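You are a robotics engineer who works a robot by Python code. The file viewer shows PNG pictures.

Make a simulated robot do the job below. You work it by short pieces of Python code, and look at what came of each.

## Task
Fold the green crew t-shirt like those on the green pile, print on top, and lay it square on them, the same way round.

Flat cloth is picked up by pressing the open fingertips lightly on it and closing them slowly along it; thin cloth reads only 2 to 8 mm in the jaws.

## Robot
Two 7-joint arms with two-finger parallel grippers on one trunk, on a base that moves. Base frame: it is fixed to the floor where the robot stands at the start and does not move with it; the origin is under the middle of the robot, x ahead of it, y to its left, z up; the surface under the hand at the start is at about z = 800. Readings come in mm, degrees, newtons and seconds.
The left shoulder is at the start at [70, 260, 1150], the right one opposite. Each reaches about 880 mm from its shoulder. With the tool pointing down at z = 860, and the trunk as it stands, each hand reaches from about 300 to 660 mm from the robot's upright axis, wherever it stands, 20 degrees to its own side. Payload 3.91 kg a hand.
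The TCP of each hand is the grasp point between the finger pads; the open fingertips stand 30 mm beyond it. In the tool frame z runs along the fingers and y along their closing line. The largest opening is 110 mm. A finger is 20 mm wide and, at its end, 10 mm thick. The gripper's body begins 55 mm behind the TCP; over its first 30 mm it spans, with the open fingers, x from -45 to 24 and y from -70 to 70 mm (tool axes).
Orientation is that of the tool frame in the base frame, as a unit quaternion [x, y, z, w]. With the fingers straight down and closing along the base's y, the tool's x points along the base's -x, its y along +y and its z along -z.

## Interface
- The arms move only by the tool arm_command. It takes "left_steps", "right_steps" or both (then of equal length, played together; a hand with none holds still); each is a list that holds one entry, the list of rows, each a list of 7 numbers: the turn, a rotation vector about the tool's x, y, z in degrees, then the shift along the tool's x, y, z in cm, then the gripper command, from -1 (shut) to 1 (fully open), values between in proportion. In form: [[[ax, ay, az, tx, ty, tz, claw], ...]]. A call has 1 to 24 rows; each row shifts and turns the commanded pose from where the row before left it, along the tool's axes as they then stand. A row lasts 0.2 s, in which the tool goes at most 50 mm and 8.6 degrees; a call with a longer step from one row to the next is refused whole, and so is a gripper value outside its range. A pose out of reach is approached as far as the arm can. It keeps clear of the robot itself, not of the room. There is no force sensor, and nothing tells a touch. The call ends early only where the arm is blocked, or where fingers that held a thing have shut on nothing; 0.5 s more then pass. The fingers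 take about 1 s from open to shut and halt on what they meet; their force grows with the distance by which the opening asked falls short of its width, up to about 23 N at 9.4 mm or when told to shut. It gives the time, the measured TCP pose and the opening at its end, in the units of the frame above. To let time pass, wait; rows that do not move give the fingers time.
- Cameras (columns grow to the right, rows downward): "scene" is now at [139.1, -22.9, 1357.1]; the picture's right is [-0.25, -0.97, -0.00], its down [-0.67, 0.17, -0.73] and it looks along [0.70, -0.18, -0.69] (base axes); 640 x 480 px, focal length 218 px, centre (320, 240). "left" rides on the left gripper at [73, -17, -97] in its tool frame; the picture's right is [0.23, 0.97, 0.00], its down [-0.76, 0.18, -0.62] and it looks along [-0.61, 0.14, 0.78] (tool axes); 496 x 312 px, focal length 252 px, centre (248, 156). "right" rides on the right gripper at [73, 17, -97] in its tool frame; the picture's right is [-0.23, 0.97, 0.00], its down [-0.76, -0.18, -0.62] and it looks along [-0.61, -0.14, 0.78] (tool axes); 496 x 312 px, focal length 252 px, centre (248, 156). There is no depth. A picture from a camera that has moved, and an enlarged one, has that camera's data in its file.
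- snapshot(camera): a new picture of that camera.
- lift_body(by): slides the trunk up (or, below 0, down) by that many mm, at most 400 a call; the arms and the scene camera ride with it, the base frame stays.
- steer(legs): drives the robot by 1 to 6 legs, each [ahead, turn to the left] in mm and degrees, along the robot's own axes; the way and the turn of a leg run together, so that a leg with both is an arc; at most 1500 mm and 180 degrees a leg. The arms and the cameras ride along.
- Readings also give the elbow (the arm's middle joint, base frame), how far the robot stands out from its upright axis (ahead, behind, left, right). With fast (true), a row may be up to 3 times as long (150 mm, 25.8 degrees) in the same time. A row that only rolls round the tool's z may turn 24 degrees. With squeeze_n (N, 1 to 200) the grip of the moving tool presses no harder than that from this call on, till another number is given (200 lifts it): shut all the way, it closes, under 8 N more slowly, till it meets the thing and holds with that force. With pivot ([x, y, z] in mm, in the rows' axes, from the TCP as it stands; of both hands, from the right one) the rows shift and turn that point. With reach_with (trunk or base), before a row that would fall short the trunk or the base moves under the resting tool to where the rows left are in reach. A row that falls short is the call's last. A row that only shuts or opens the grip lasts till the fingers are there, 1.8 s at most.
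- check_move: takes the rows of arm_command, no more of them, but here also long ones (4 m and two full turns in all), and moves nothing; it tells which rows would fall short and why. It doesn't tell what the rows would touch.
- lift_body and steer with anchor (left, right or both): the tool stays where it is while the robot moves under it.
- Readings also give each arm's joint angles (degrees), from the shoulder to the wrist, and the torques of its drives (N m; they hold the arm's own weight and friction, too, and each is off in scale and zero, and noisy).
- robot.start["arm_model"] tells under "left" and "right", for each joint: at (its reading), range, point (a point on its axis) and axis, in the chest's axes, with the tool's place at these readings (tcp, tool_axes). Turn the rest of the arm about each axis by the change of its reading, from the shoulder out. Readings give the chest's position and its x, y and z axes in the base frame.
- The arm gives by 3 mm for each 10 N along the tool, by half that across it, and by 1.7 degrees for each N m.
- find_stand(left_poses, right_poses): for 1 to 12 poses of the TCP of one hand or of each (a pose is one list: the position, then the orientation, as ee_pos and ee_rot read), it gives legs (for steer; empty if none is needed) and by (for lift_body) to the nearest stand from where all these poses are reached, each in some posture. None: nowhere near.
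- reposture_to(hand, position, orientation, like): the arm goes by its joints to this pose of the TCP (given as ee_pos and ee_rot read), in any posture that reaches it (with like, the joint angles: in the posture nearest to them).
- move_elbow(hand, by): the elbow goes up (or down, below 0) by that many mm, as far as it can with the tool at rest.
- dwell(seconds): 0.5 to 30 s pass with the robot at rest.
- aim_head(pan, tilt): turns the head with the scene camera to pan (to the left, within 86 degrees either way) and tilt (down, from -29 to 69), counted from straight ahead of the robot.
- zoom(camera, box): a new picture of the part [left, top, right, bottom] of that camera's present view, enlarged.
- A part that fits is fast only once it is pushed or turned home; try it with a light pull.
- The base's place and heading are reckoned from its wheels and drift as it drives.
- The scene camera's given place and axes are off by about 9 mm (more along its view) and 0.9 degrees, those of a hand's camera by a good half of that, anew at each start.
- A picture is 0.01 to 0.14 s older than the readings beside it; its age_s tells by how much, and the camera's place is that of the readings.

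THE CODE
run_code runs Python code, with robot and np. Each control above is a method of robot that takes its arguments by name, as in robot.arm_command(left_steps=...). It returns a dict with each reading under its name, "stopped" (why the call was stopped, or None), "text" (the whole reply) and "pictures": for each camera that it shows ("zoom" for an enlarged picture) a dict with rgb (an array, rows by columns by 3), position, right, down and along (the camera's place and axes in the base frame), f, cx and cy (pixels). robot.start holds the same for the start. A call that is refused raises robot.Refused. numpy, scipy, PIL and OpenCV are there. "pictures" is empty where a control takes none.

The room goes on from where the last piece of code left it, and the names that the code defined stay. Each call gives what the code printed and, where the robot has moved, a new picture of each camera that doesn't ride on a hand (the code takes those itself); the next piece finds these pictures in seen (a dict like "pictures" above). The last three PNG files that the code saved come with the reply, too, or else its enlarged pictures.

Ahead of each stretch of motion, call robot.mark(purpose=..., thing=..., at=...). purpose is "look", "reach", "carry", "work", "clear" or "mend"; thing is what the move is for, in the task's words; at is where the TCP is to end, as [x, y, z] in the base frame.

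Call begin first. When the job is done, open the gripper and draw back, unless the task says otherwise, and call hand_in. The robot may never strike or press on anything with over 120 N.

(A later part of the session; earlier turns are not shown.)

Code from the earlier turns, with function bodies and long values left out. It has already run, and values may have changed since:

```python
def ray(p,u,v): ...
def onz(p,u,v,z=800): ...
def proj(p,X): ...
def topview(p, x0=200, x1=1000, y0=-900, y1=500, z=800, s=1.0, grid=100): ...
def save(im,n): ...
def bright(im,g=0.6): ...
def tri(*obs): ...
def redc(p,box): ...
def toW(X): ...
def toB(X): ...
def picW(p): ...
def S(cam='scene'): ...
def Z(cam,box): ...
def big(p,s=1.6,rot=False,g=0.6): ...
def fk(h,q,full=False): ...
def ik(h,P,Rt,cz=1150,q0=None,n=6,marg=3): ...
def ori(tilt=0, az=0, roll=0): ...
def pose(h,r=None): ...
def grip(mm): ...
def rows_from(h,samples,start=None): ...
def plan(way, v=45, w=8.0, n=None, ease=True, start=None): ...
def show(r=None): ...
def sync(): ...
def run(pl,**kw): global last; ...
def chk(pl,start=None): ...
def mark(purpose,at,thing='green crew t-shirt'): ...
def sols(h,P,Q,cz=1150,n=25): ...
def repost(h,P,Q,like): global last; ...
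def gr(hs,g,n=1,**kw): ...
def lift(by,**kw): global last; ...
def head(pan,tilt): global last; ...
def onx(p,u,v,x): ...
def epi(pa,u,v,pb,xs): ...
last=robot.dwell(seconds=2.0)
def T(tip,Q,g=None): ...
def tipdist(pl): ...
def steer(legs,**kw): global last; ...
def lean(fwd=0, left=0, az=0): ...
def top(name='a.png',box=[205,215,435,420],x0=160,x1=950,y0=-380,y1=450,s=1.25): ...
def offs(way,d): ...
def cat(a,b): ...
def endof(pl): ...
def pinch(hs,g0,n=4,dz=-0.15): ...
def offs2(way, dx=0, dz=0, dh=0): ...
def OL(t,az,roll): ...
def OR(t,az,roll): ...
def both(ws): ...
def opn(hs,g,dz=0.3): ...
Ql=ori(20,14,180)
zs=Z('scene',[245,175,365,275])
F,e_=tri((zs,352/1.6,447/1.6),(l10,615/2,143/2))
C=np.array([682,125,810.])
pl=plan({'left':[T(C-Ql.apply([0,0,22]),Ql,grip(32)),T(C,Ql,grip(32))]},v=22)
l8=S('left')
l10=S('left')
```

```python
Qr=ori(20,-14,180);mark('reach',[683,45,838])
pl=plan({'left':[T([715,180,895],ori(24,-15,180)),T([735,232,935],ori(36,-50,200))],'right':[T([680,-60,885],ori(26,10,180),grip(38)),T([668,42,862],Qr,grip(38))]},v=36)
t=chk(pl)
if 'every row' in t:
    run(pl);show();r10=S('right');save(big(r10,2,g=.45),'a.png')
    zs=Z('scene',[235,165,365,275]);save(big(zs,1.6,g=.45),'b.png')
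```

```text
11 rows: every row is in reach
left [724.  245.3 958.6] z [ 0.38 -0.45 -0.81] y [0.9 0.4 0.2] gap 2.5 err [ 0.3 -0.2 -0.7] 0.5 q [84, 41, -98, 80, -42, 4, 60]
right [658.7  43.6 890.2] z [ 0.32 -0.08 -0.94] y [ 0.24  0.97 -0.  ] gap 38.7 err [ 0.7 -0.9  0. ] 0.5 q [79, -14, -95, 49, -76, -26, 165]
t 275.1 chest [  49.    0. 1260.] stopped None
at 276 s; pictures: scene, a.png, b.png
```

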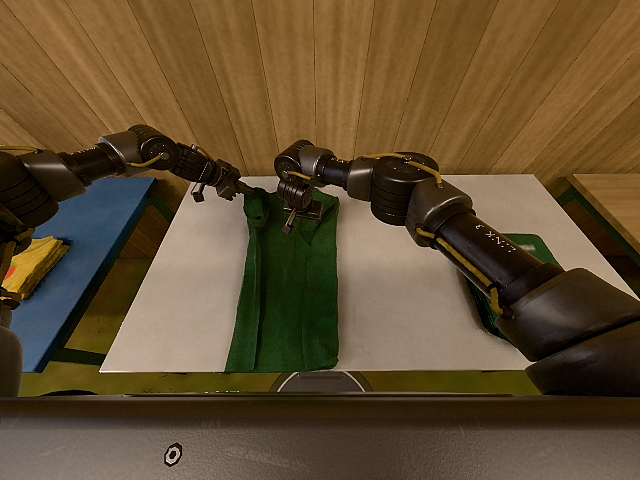

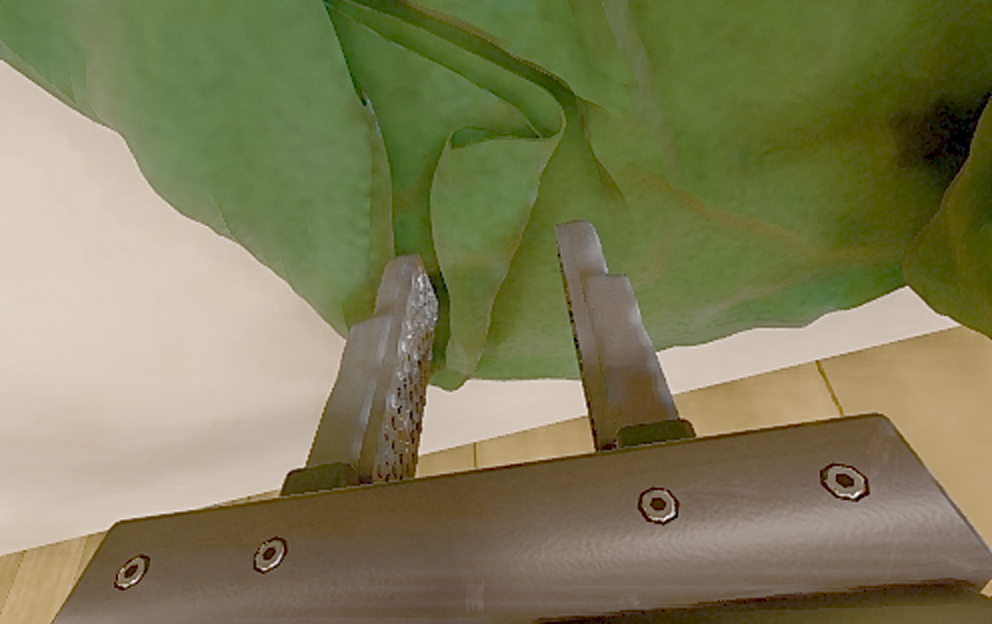

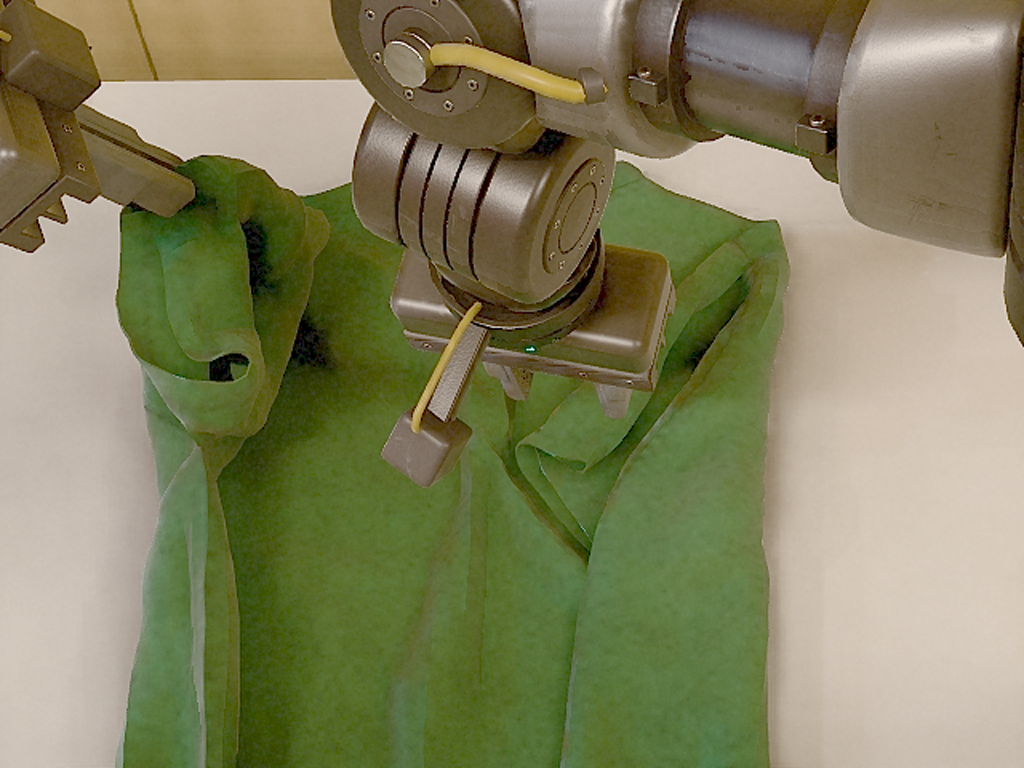

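```python
c0,e_=tri((zs,585/1.6,467/1.6),(r10,450/2,140/2));print(c0,e_,tri((zs,518/1.6,445/1.6),(r10,562/2,132/2)))
c1=onz(r10,431/2,200/2,c0[2]);print(c1.round(),onz(r10,392/2,180/2,822).round(),onz(r10,530/2,205/2,812).round())
```

```text
[656.4  33.8 821.1] [2.9, 2.9] (array([659.4,  68.2, 836. ]), [2.9, 2.9])
[680.  13. 821.] [664.   7. 822.] [710.  41. 812.]
at 276 s; pictures: none, as the robot has not moved
```

```python
C=np.array([676,33,813.])
pl=plan({'right':[T(C-Qr.apply([0,0,24]),Qr,grip(36)),T(C,Qr,grip(36))]},v=22)
run(pl);r9=S('right');pinch(['right'],36,3);show()
if last['right_finger_gap']>1:
    pl=plan({'right':[T([690,60,850],ori(25,0,180)),T([735,135,848],ori(34,20,190))]},v=24,w=7);t=chk(pl)
    if 'every row' in t: mark('work',[720,128,873]);run(pl);show()
r10=S('right');save(np.vstack([big(r9,1.8,g=.5),big(r10,1.8,g=.5)]),'a.png');za=top('b.png',box=[195,165,435,400],y1=500,y0=-300)
```

```text
left [724.  245.3 958.5] z [ 0.39 -0.45 -0.8 ] y [0.89 0.4  0.2 ] gap 2.5 err [ 0.3 -0.2 -0.8] 0.6 q [84, 41, -98, 80, -42, 4, 60]
right [666.9  34.6 841.7] z [ 0.33 -0.08 -0.94] y [ 0.24  0.97 -0.  ] gap 2.9 err [ 0.8 -0.9  0.5] 0.3 q [74, -14, -98, 42, -69, -26, 158]
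t 280.2 chest [  49.    0. 1260.] stopped None
7 rows: every row is in reach
left [724.1 244.9 958.6] z [ 0.38 -0.45 -0.8 ] y [0.89 0.4  0.2 ] gap 2.5 err [ 0.5 -0.6 -0.7] 0.6 q [84, 41, -98, 80, -42, 4, 60]
right [719.4 128.3 873.1] z [ 0.52  0.19 -0.83] y [-0.2   0.97  0.1 ] gap 2.9 err [ 0.2 -0.9  0.2] 0.3 q [75, -19, -103, 37, -45, -21, 131]
t 282.2 chest [  49.   -0. 1260.] stopped None
at 283 s; pictures: scene, a.png, b.png
```

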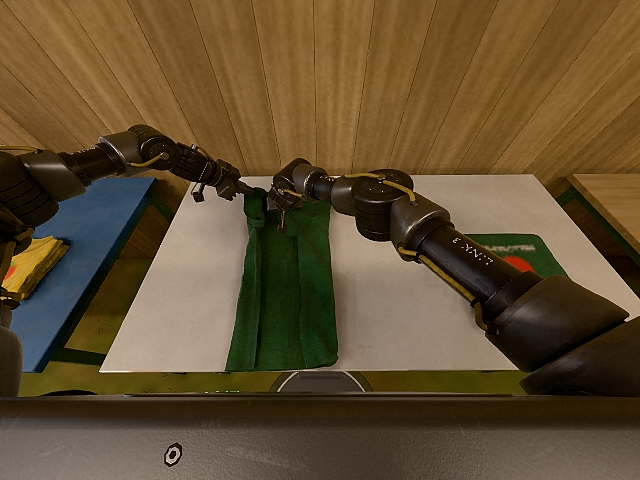

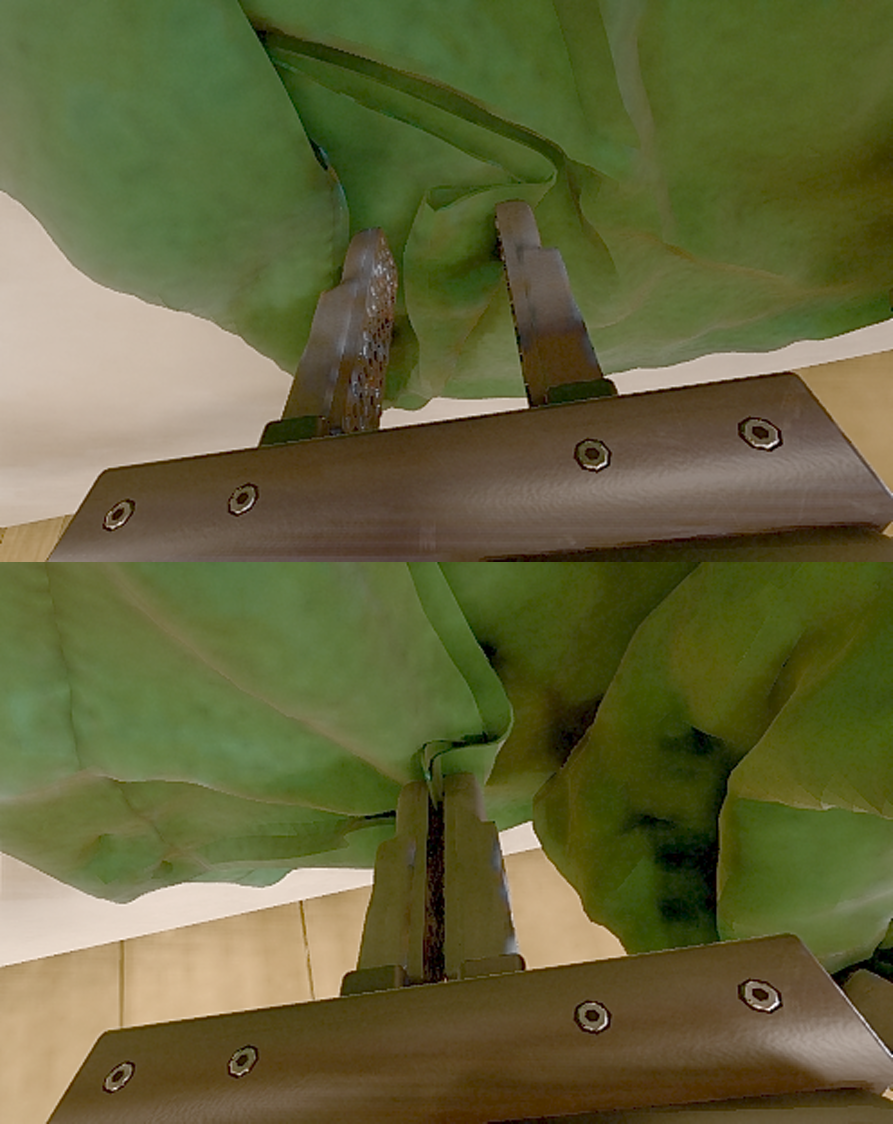

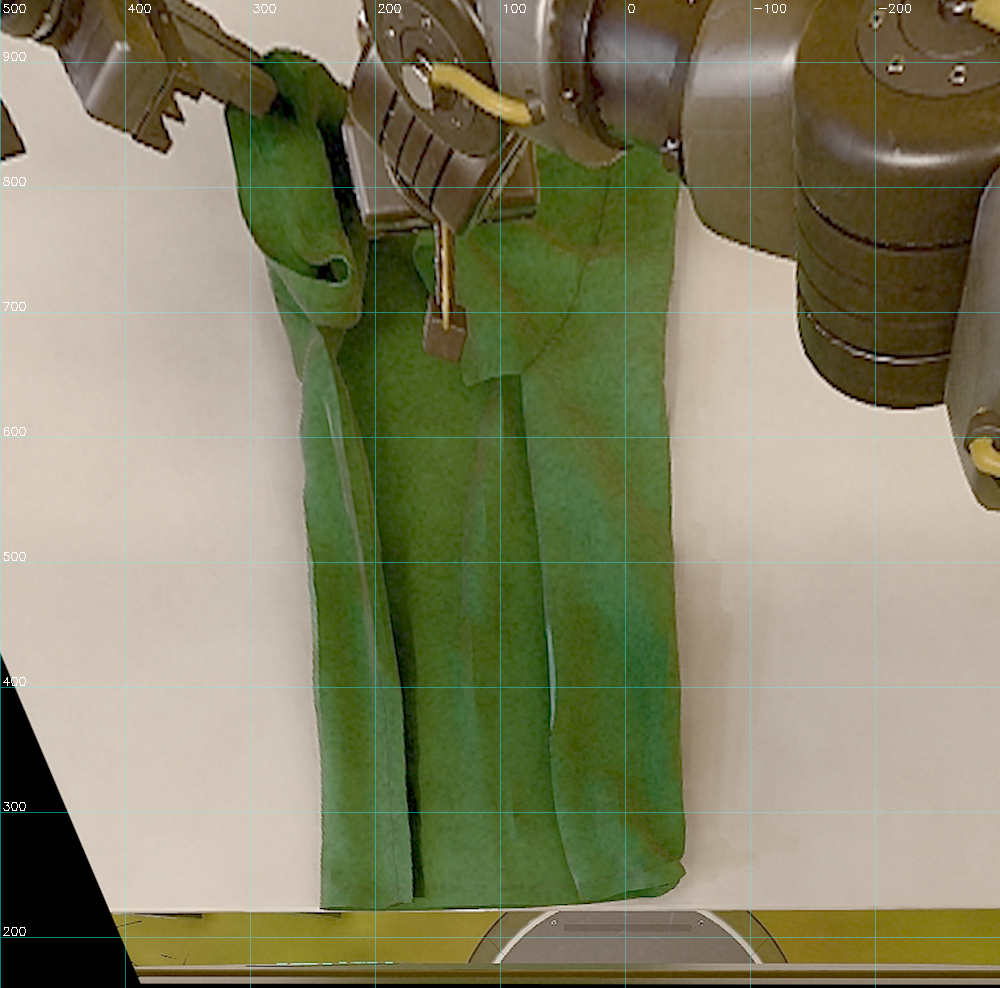

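```python
run(plan({'right':[T([730,108,845],ori(32,16,186)),T([728,98,820],ori(30,12,184))]},v=14,w=6))
opn(['right'],30)
pl=plan({'right':[T([710,85,870],ori(30,14,184),grip(34)),T([600,-120,900],ori(25,25,150),grip(44))]},v=45)
run(pl);show();za=top('b.png',box=[195,165,435,400],y1=500,y0=-300)
```

```text
left [723.4 244.9 958.8] z [ 0.38 -0.45 -0.81] y [0.9  0.39 0.21] gap 2.5 err [-0.3 -0.6 -0.5] 0.3 q [84, 41, -98, 80, -42, 4, 60]
right [ 589.7 -126.6  927.7] z [ 0.37  0.18 -0.91] y [-0.78  0.59 -0.2 ] gap 44.9 err [ 1.2 -1.3  0.5] 0.6 q [89, 26, -108, 109, -58, -27, 113]
t 287.9 chest [  49.   -0. 1260.] stopped None
at 288 s; pictures: scene, b.png
```

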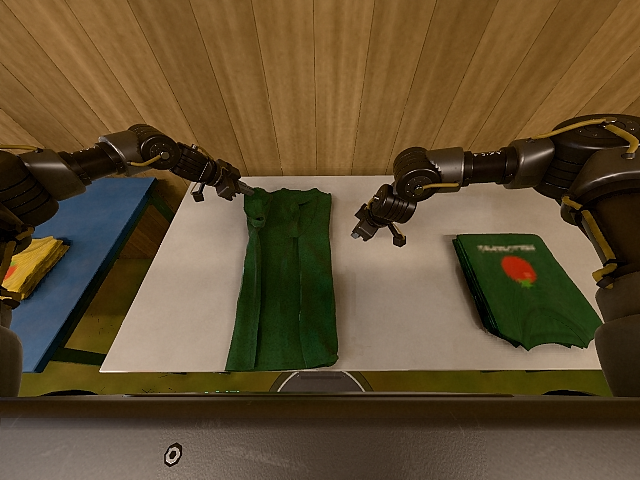

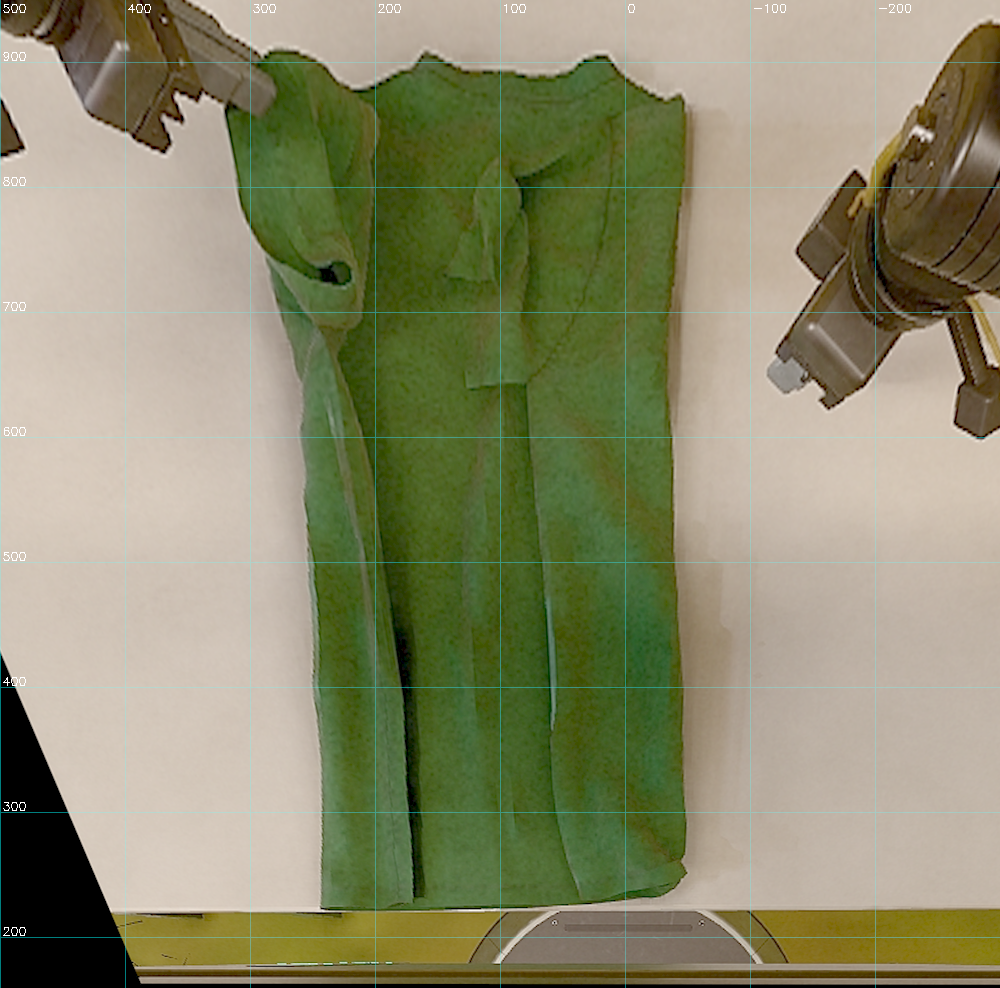

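```python
show()
top('t.png')
p=S('scene'); save(big(p,2),'s.png') if False else None
```

```text
left [723.4 244.9 958.8] z [ 0.38 -0.45 -0.81] y [0.9  0.39 0.21] gap 2.5 err [-0.3 -0.6 -0.5] 0.3 q [84, 41, -98, 80, -42, 4, 60]
right [ 589.7 -126.6  927.7] z [ 0.37  0.18 -0.91] y [-0.78  0.59 -0.2 ] gap 44.9 err [ 1.2 -1.3  0.5] 0.6 q [89, 26, -108, 109, -58, -27, 113]
t 287.9 chest [  49.   -0. 1260.] stopped None
at 288 s; pictures: t.png
```

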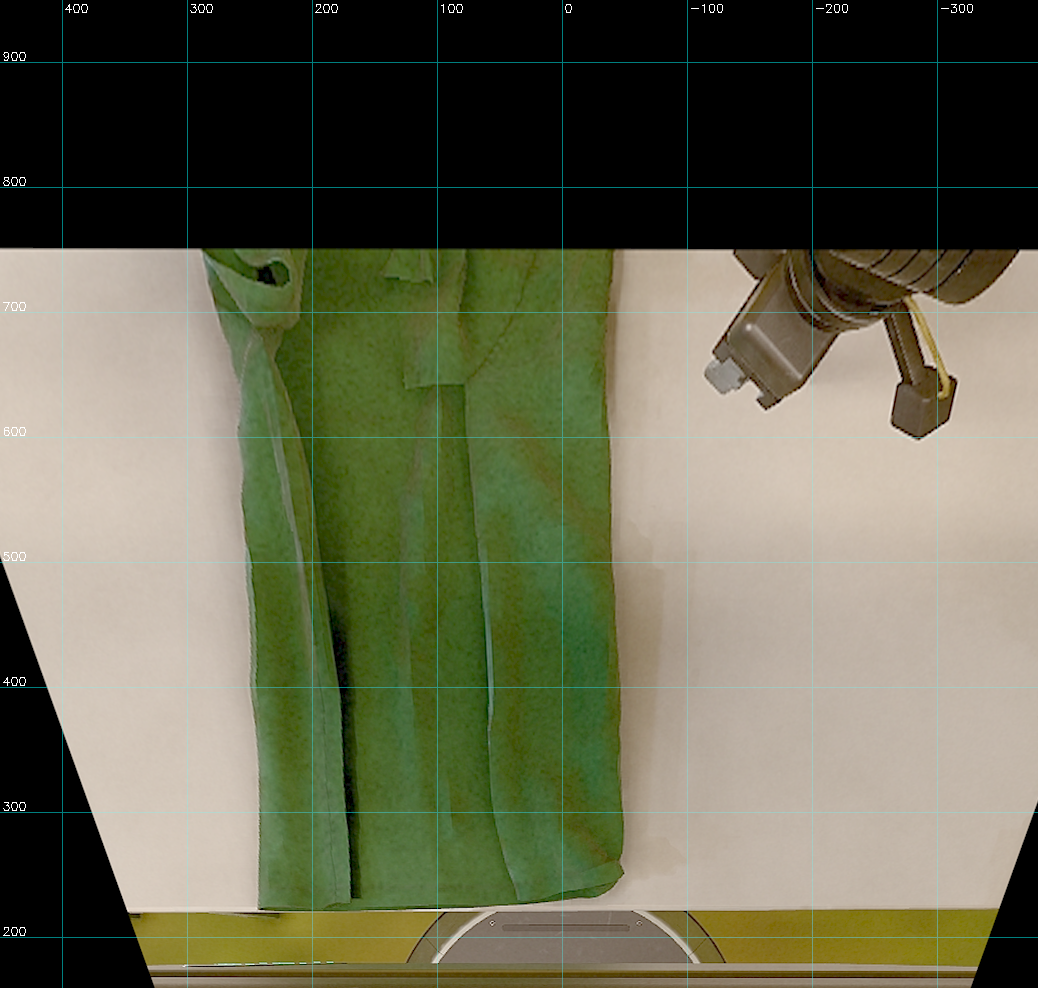

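```python
p=Z('scene',[200,110,440,330]); save(bright(p['rgb'],.6),'s.png')
pl_=S('left'); save(big(pl_,2,g=.6),'l.png')
pr_=S('right'); save(big(pr_,2,g=.6),'r.png')
```

```text
at 288 s; pictures: s.png, l.png, r.png
```

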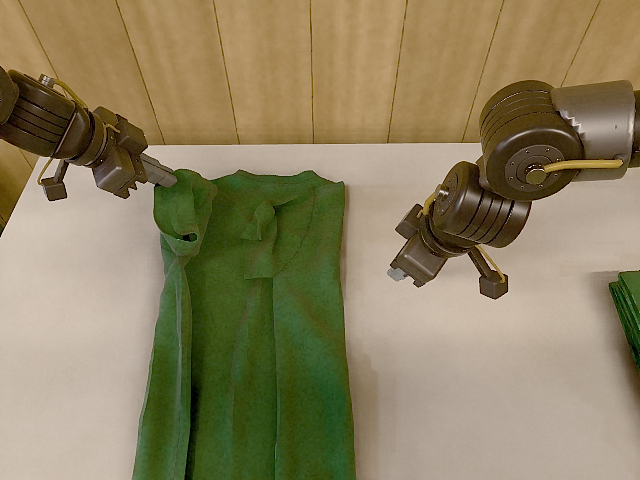

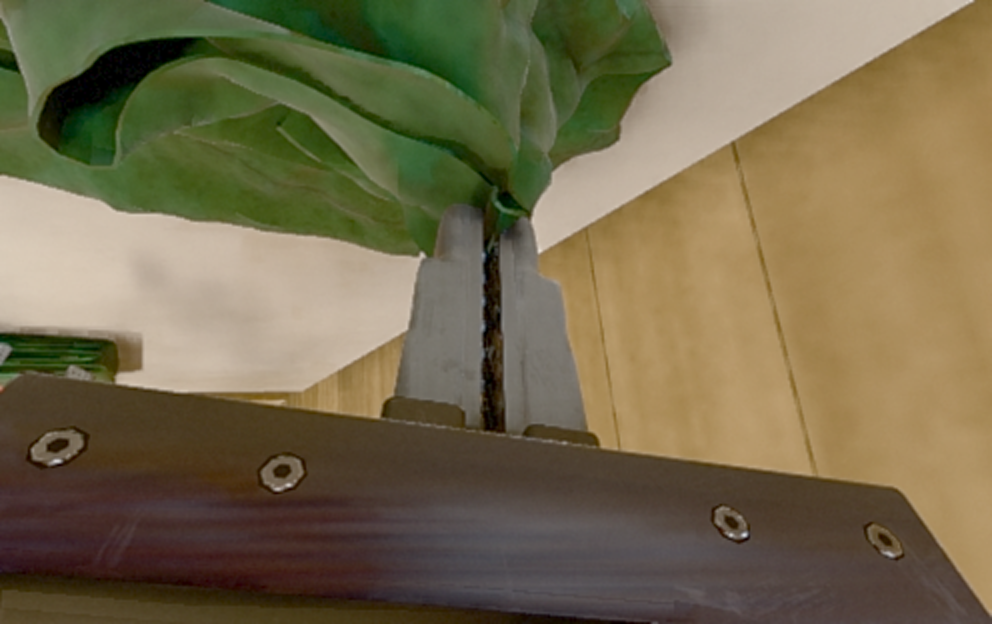

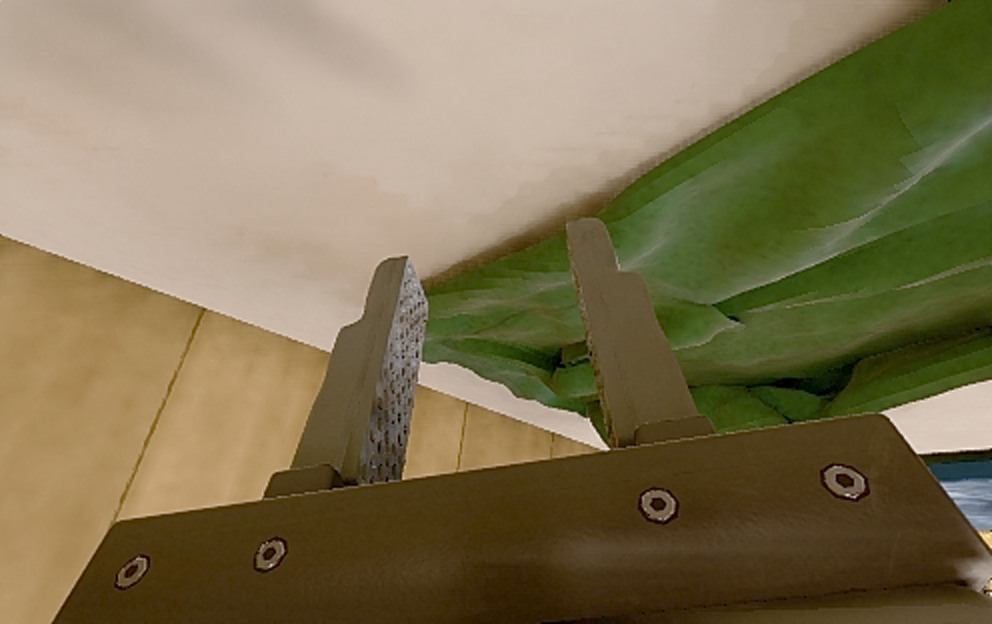

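```python
p=Z('scene',[235,160,345,243]); save(big(p,1.7,g=.55),'s.png')
p=top('t.png',box=[195,165,435,400],y1=500,y0=-300)
```

```text
at 288 s; pictures: s.png, t.png
```

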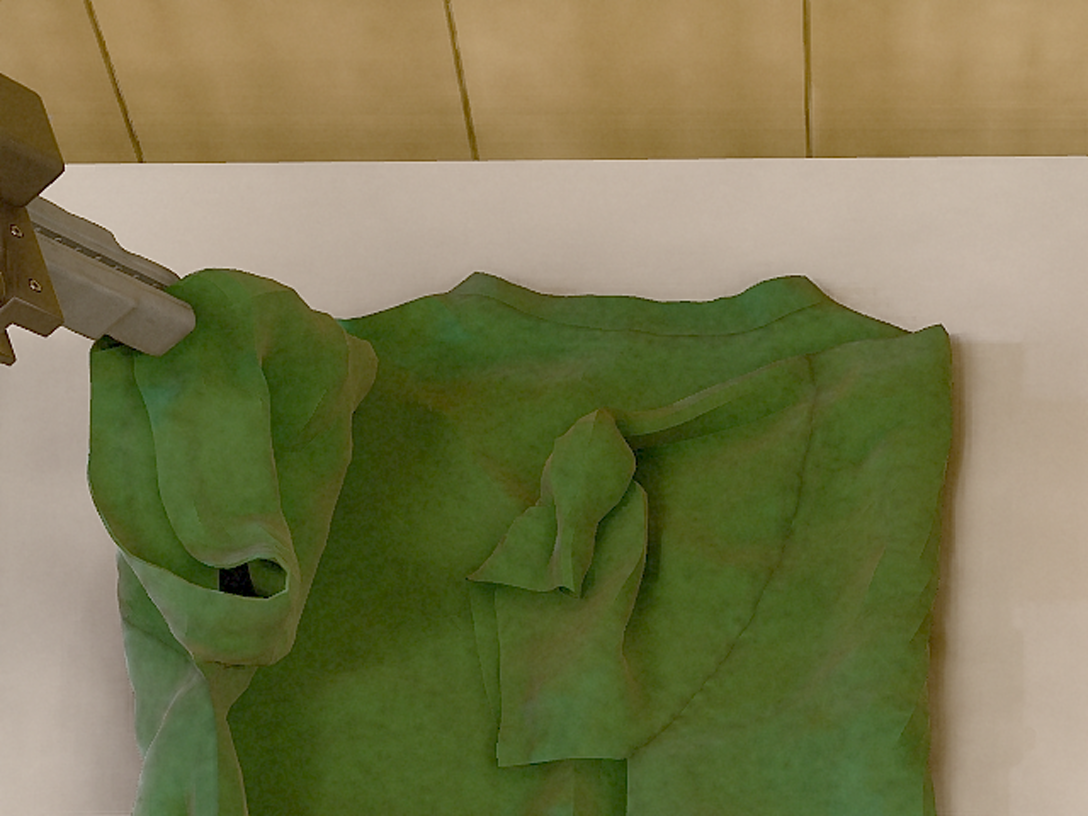

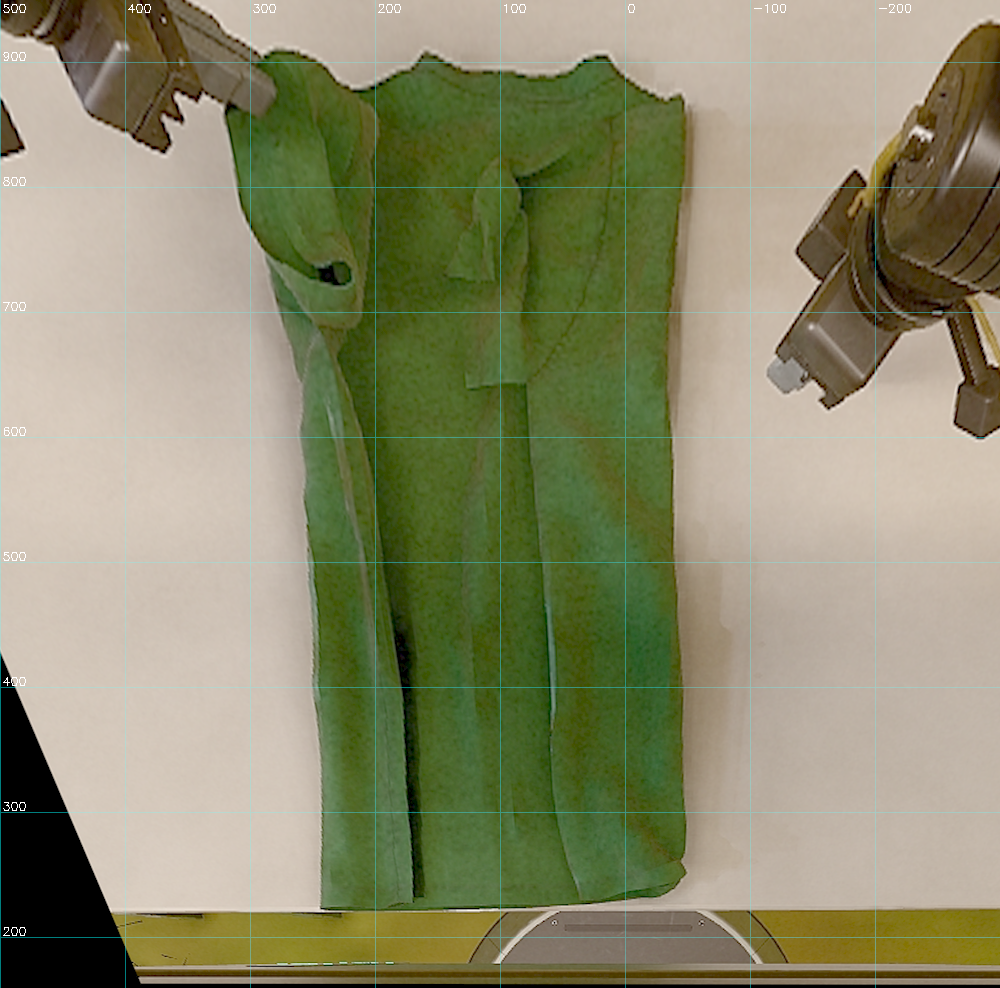

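```python
mark('work',[735,120,868])
way={'left':[T([738,175,912],ori(33,-42,200),-1),T([738,118,868],ori(30,-35,200),-1)]}
pl=plan(way,v=28)
if 'every row' in chk(pl): run(pl)
show()
p=Z('scene',[235,160,345,243]); save(big(p,1.5,g=.55),'s.png')
p=top('t.png',box=[195,165,435,400],y1=500,y0=-300)
save(big(S('left'),2),'l.png')
```

```text
6 rows: every row is in reach
left [725.8 126.8 893. ] z [ 0.41 -0.29 -0.86] y [0.78 0.6  0.17] gap 2.5 err [ 0.1  0.2 -1. ] 0.3 q [79, 23, -98, 75, -46, -14, 81]
right [ 589.8 -126.5  927.9] z [ 0.37  0.18 -0.91] y [-0.78  0.59 -0.2 ] gap 44.9 err [ 1.3 -1.1  0.7] 0.6 q [89, 26, -107, 109, -58, -27, 113]
t 289.6 chest [  49.    0. 1260.] stopped None
at 290 s; pictures: scene, s.png, t.png, l.png
```

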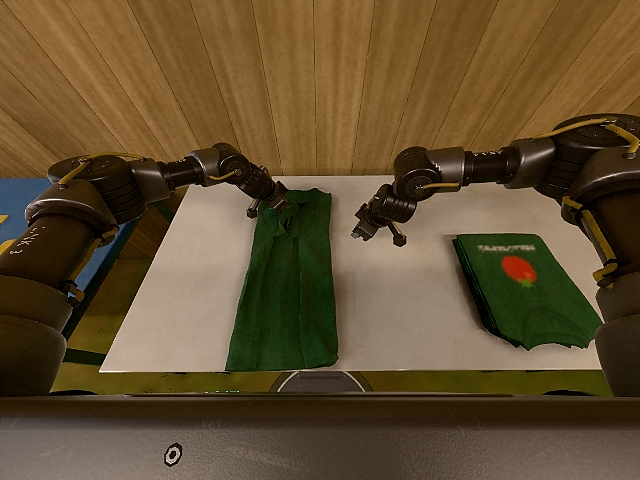

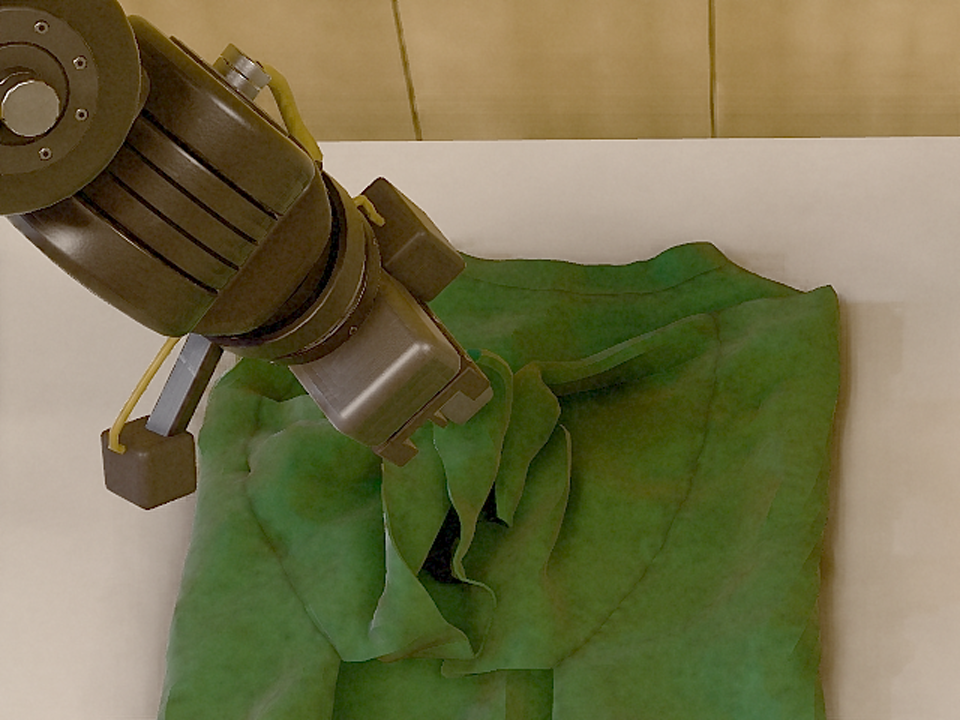

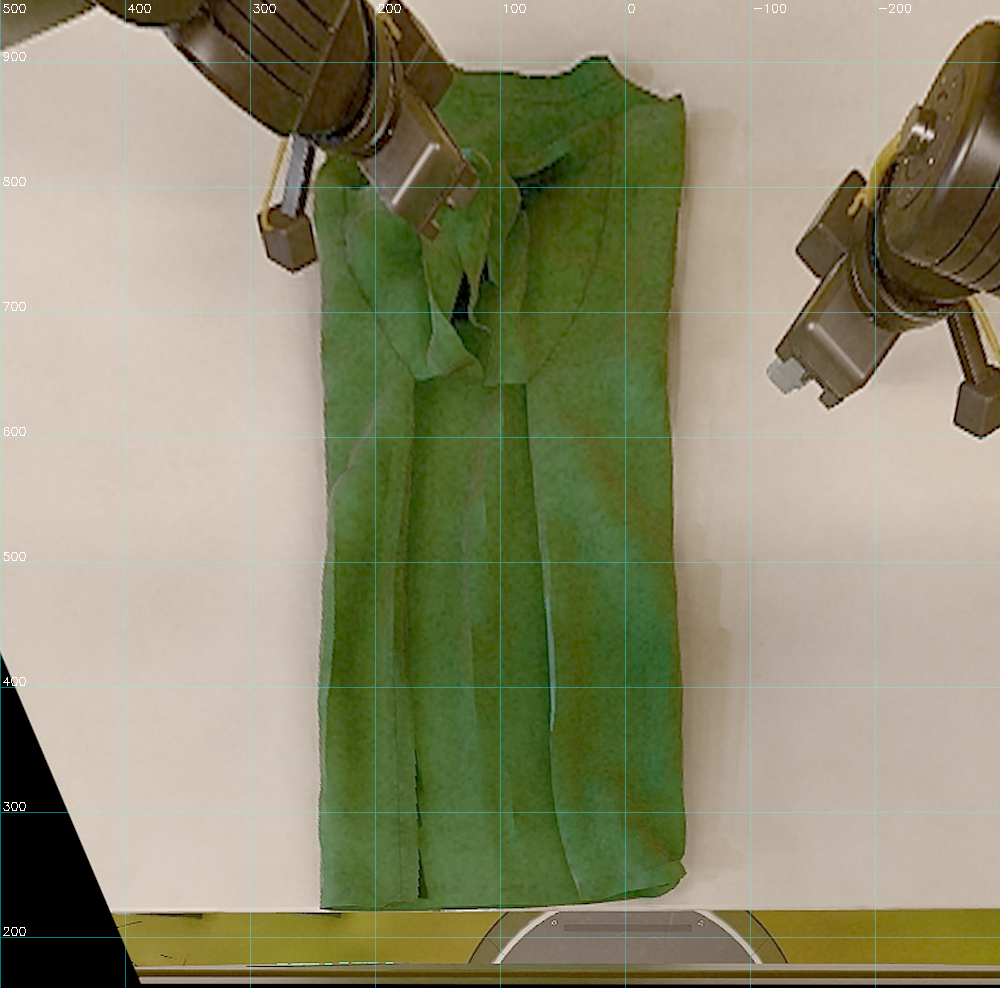

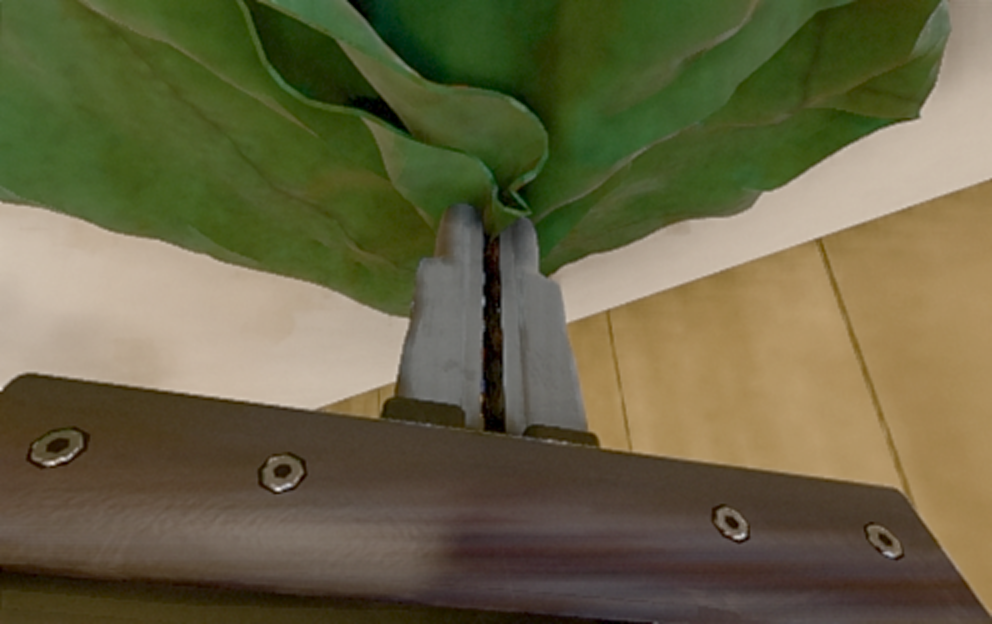

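```python
mark('work',[760,88,826])
way={'left':[T([750,98,845],ori(30,-32,200),-1),T([760,86,826],ori(30,-30,200),-1)]}
pl=plan(way,v=20)
if 'every row' in chk(pl): run(pl)
show()
p=Z('scene',[235,160,345,243]); save(big(p,1.5,g=.55),'s.png')
p=top('t.png',box=[195,165,435,400],y1=500,y0=-300)
save(big(S('left'),2),'l.png')
```

```text
4 rows: every row is in reach
left [747.5  93.5 850.9] z [ 0.44 -0.25 -0.86] y [0.73 0.66 0.17] gap 2.5 err [ 0.5 -0.  -1.1] 0.3 q [75, 14, -100, 62, -42, -14, 82]
right [ 589.8 -126.8  927.7] z [ 0.37  0.18 -0.91] y [-0.78  0.59 -0.2 ] gap 44.9 err [ 1.3 -1.4  0.5] 0.6 q [89, 26, -108, 109, -58, -27, 113]
t 291.0 chest [  49.   -0. 1260.] stopped None
at 292 s; pictures: scene, s.png, t.png, l.png
```

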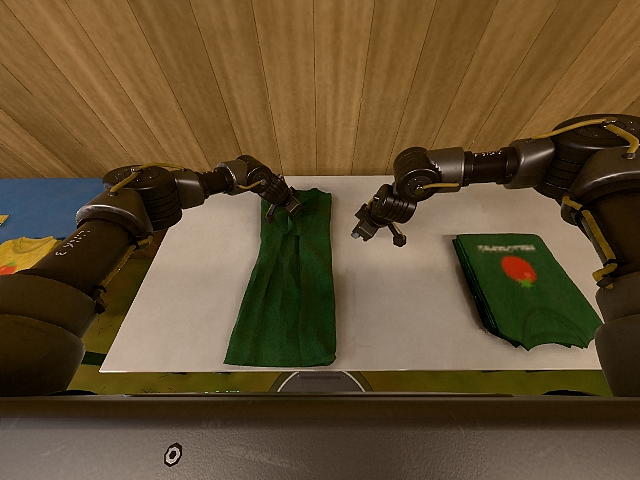

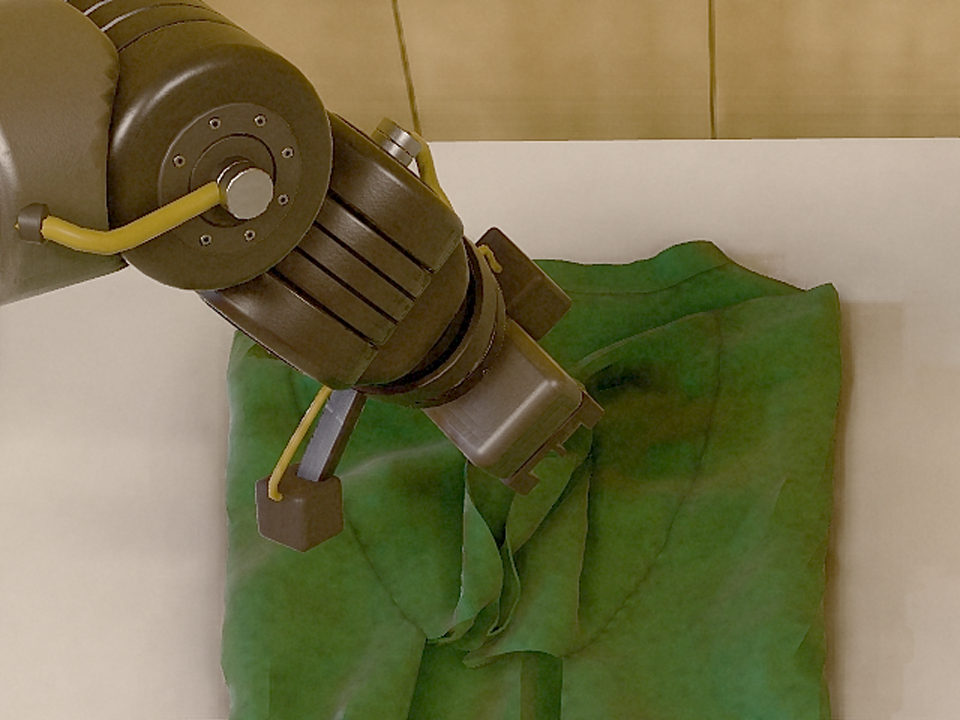

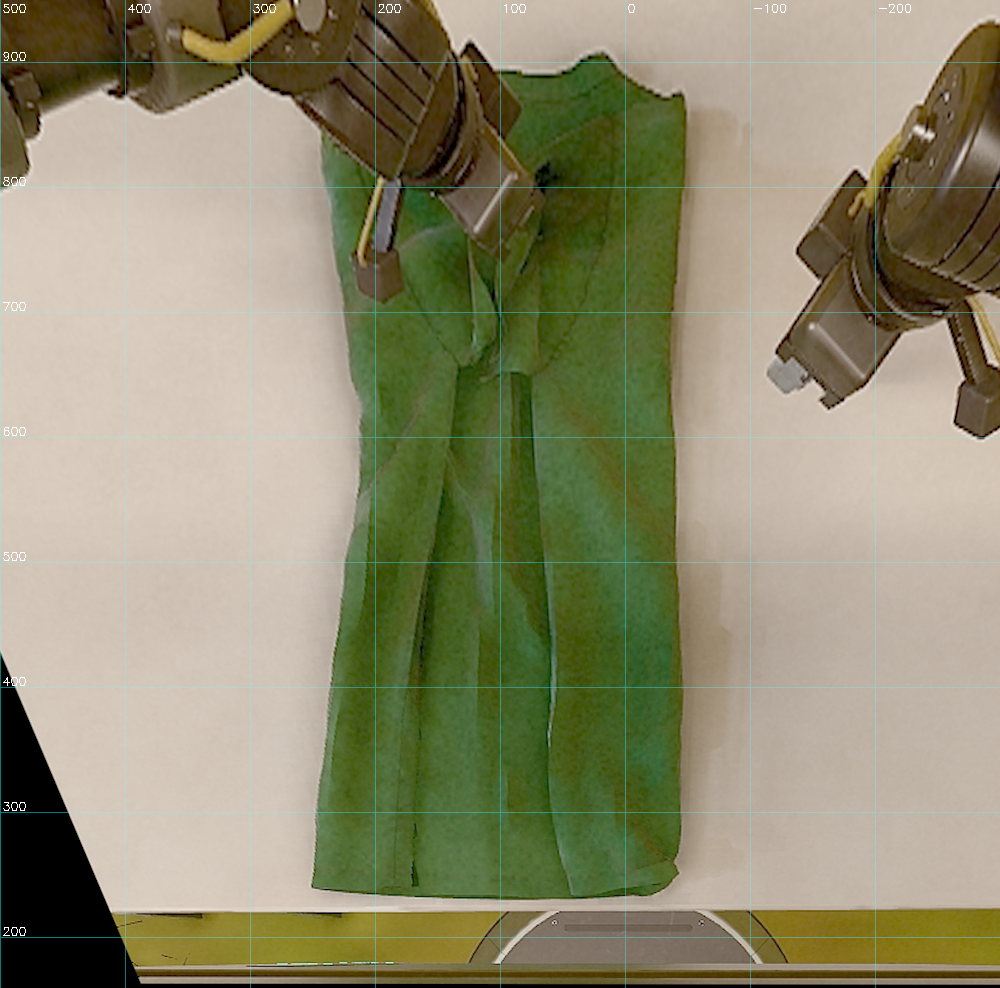

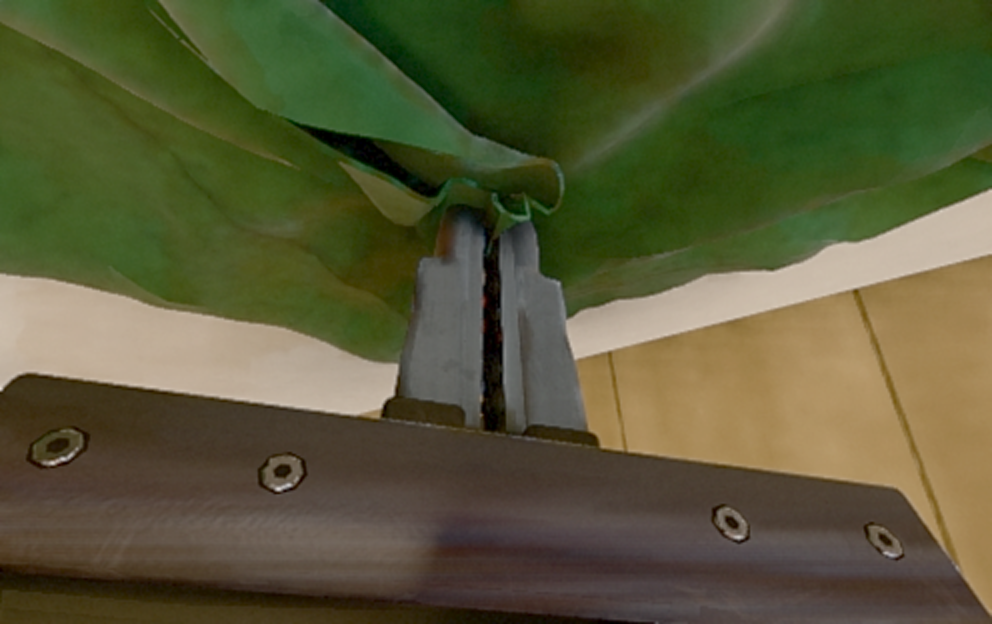

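```python
mark('clear',[640,235,900])
opn(['left'],26)
way={'left':[T([748,98,865],ori(30,-30,200),grip(30)),T([640,240,905],OL(22,10,180),grip(44))]}
pl=plan(way,v=40)
if 'every row' in chk(pl): run(pl)
show()
p=Z('scene',[235,160,345,243]); save(big(p,1.5,g=.55),'s.png')
p=top('t.png',box=[195,165,435,400],y1=500,y0=-300)
save(big(S('left'),2),'l.png')
```

```text
8 rows: every row is in reach
left [628.5 241.6 931.8] z [ 0.37 -0.07 -0.93] y [ 0.17  0.99 -0.  ] gap 43.9 err [-0.4 -0.3 -1. ] 0.3 q [79, 38, -88, 102, -72, -26, 138]
right [ 590.  -126.8  927.7] z [ 0.37  0.18 -0.91] y [-0.78  0.59 -0.2 ] gap 44.9 err [ 1.5 -1.5  0.5] 0.6 q [89, 26, -107, 109, -58, -27, 113]
t 294.7 chest [  49.    0. 1260.] stopped None
at 295 s; pictures: scene, s.png, t.png, l.png
```

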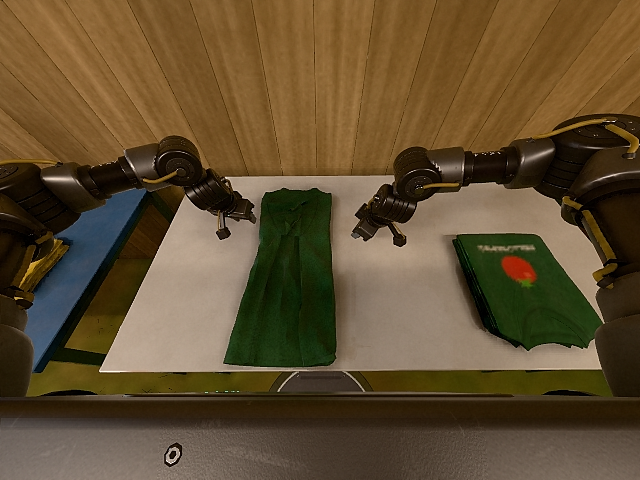

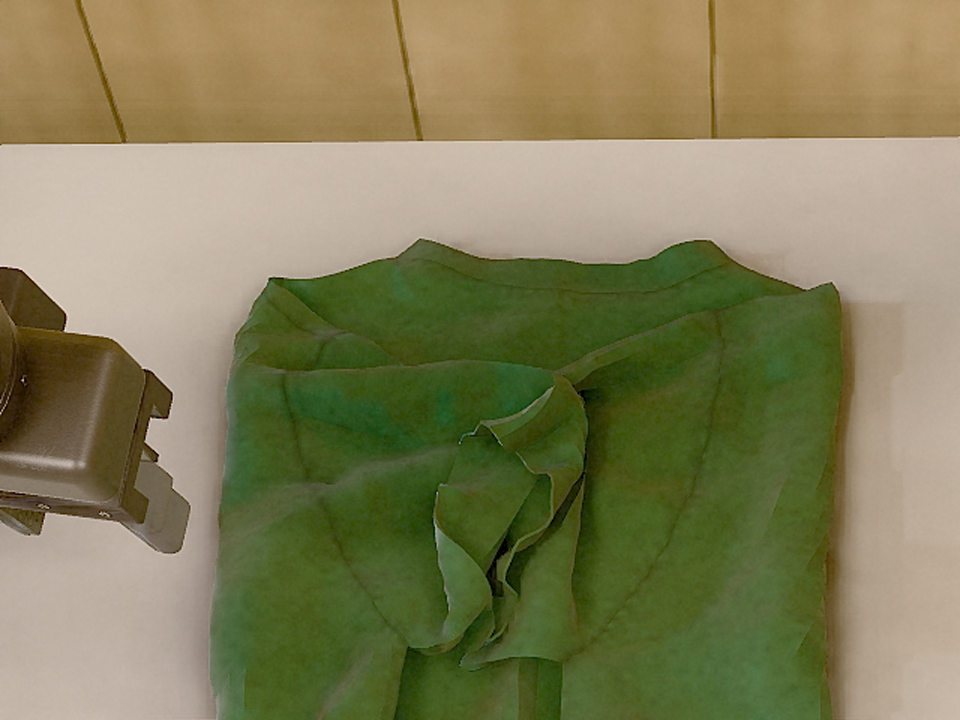

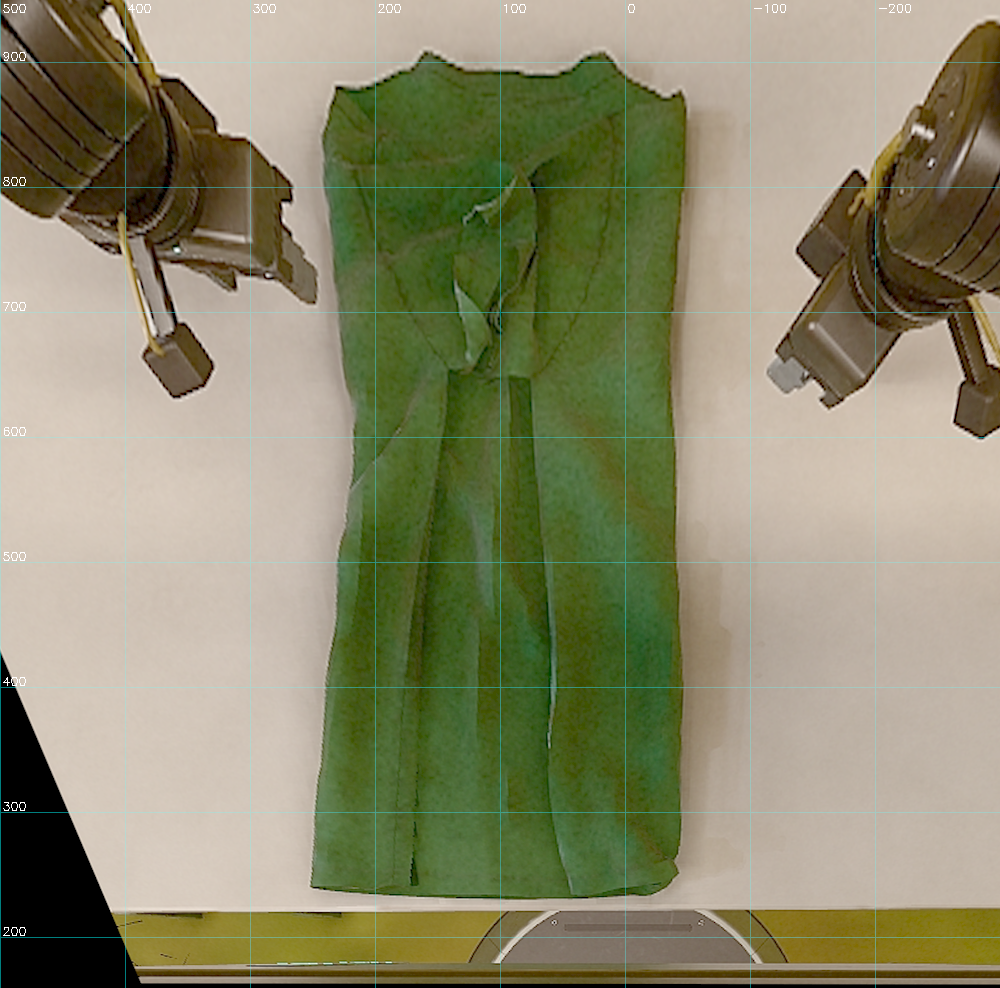

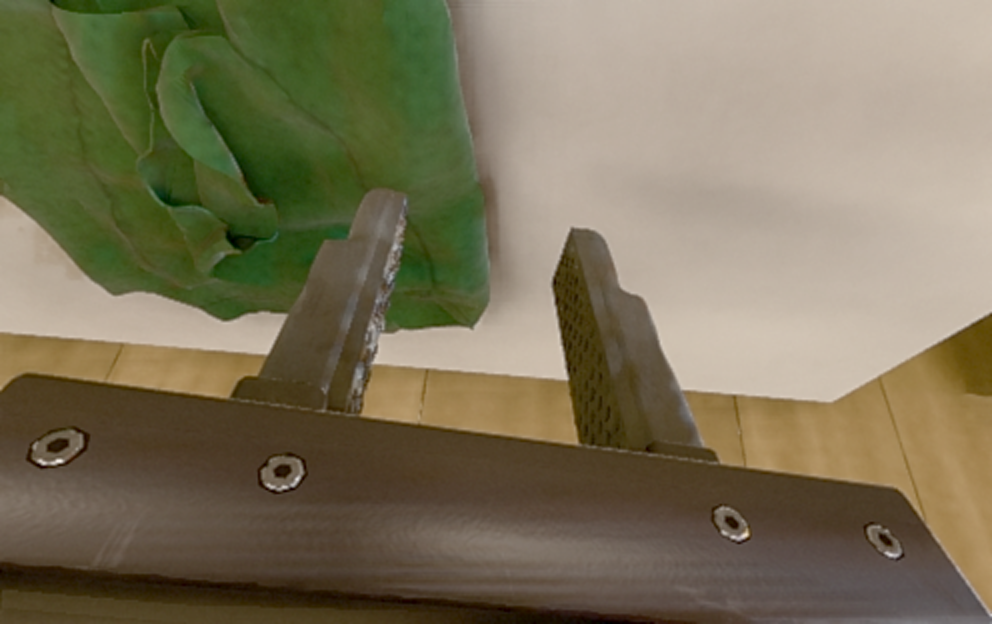

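```python
mark('reach',[615,185,806])
way={'left':[T([615,188,840],OL(18,5,180),-1),T([615,186,805],OL(18,5,180),-1)],
     'right':[T([612,-12,845],OR(18,5,180),-1),T([612,-6,805],OR(18,5,180),-1)]}
pl=plan(way,v=32,w=8)
way2={'left':[T([612,209,805],OL(18,5,180),-1)],'right':[T([612,-24,805],OR(18,5,180),-1)]}
pl2=plan(way2,v=7,start=endof(pl))
if 'every row' in chk(cat(pl,pl2)):
    run(pl); show()
    mark('work',[612,209,805]); run(pl2)
show()
p=top('t.png',box=[195,165,435,400],y1=500,y0=-300)
save(big(S('left'),2),'l.png');save(big(S('right'),2),'r.png')
```

```text
14 rows: every row is in reach
left [606.  185.4 835.4] z [ 0.31 -0.03 -0.95] y [0.08 1.   0.  ] gap 0.0 err [ 0.2 -1.4  1.9] 0.4 q [73, 28, -97, 94, -65, -32, 146]
right [602.9  -8.  835.3] z [ 0.31  0.03 -0.95] y [-0.09  1.    0.  ] gap 0.0 err [ 0.1 -1.2  1.8] 0.3 q [77, 1, -105, 77, -66, -26, 159]
t 297.0 chest [  48.   -0. 1259.] stopped None
left [602.5 207.4 835.4] z [ 0.31 -0.03 -0.95] y [ 0.09  1.   -0.  ] gap 0.0 err [-0.3 -2.4  1.9] 0.3 q [73, 31, -98, 95, -63, -31, 144]
right [602.3 -24.9 835.4] z [ 0.31  0.03 -0.95] y [-0.09  1.    0.01] gap 0.0 err [-0.5 -0.   1.9] 0.3 q [77, 4, -105, 80, -66, -27, 159]
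t 298.3 chest [  48.   -0. 1260.] stopped None
at 298 s; pictures: scene, t.png, l.png, r.png
```

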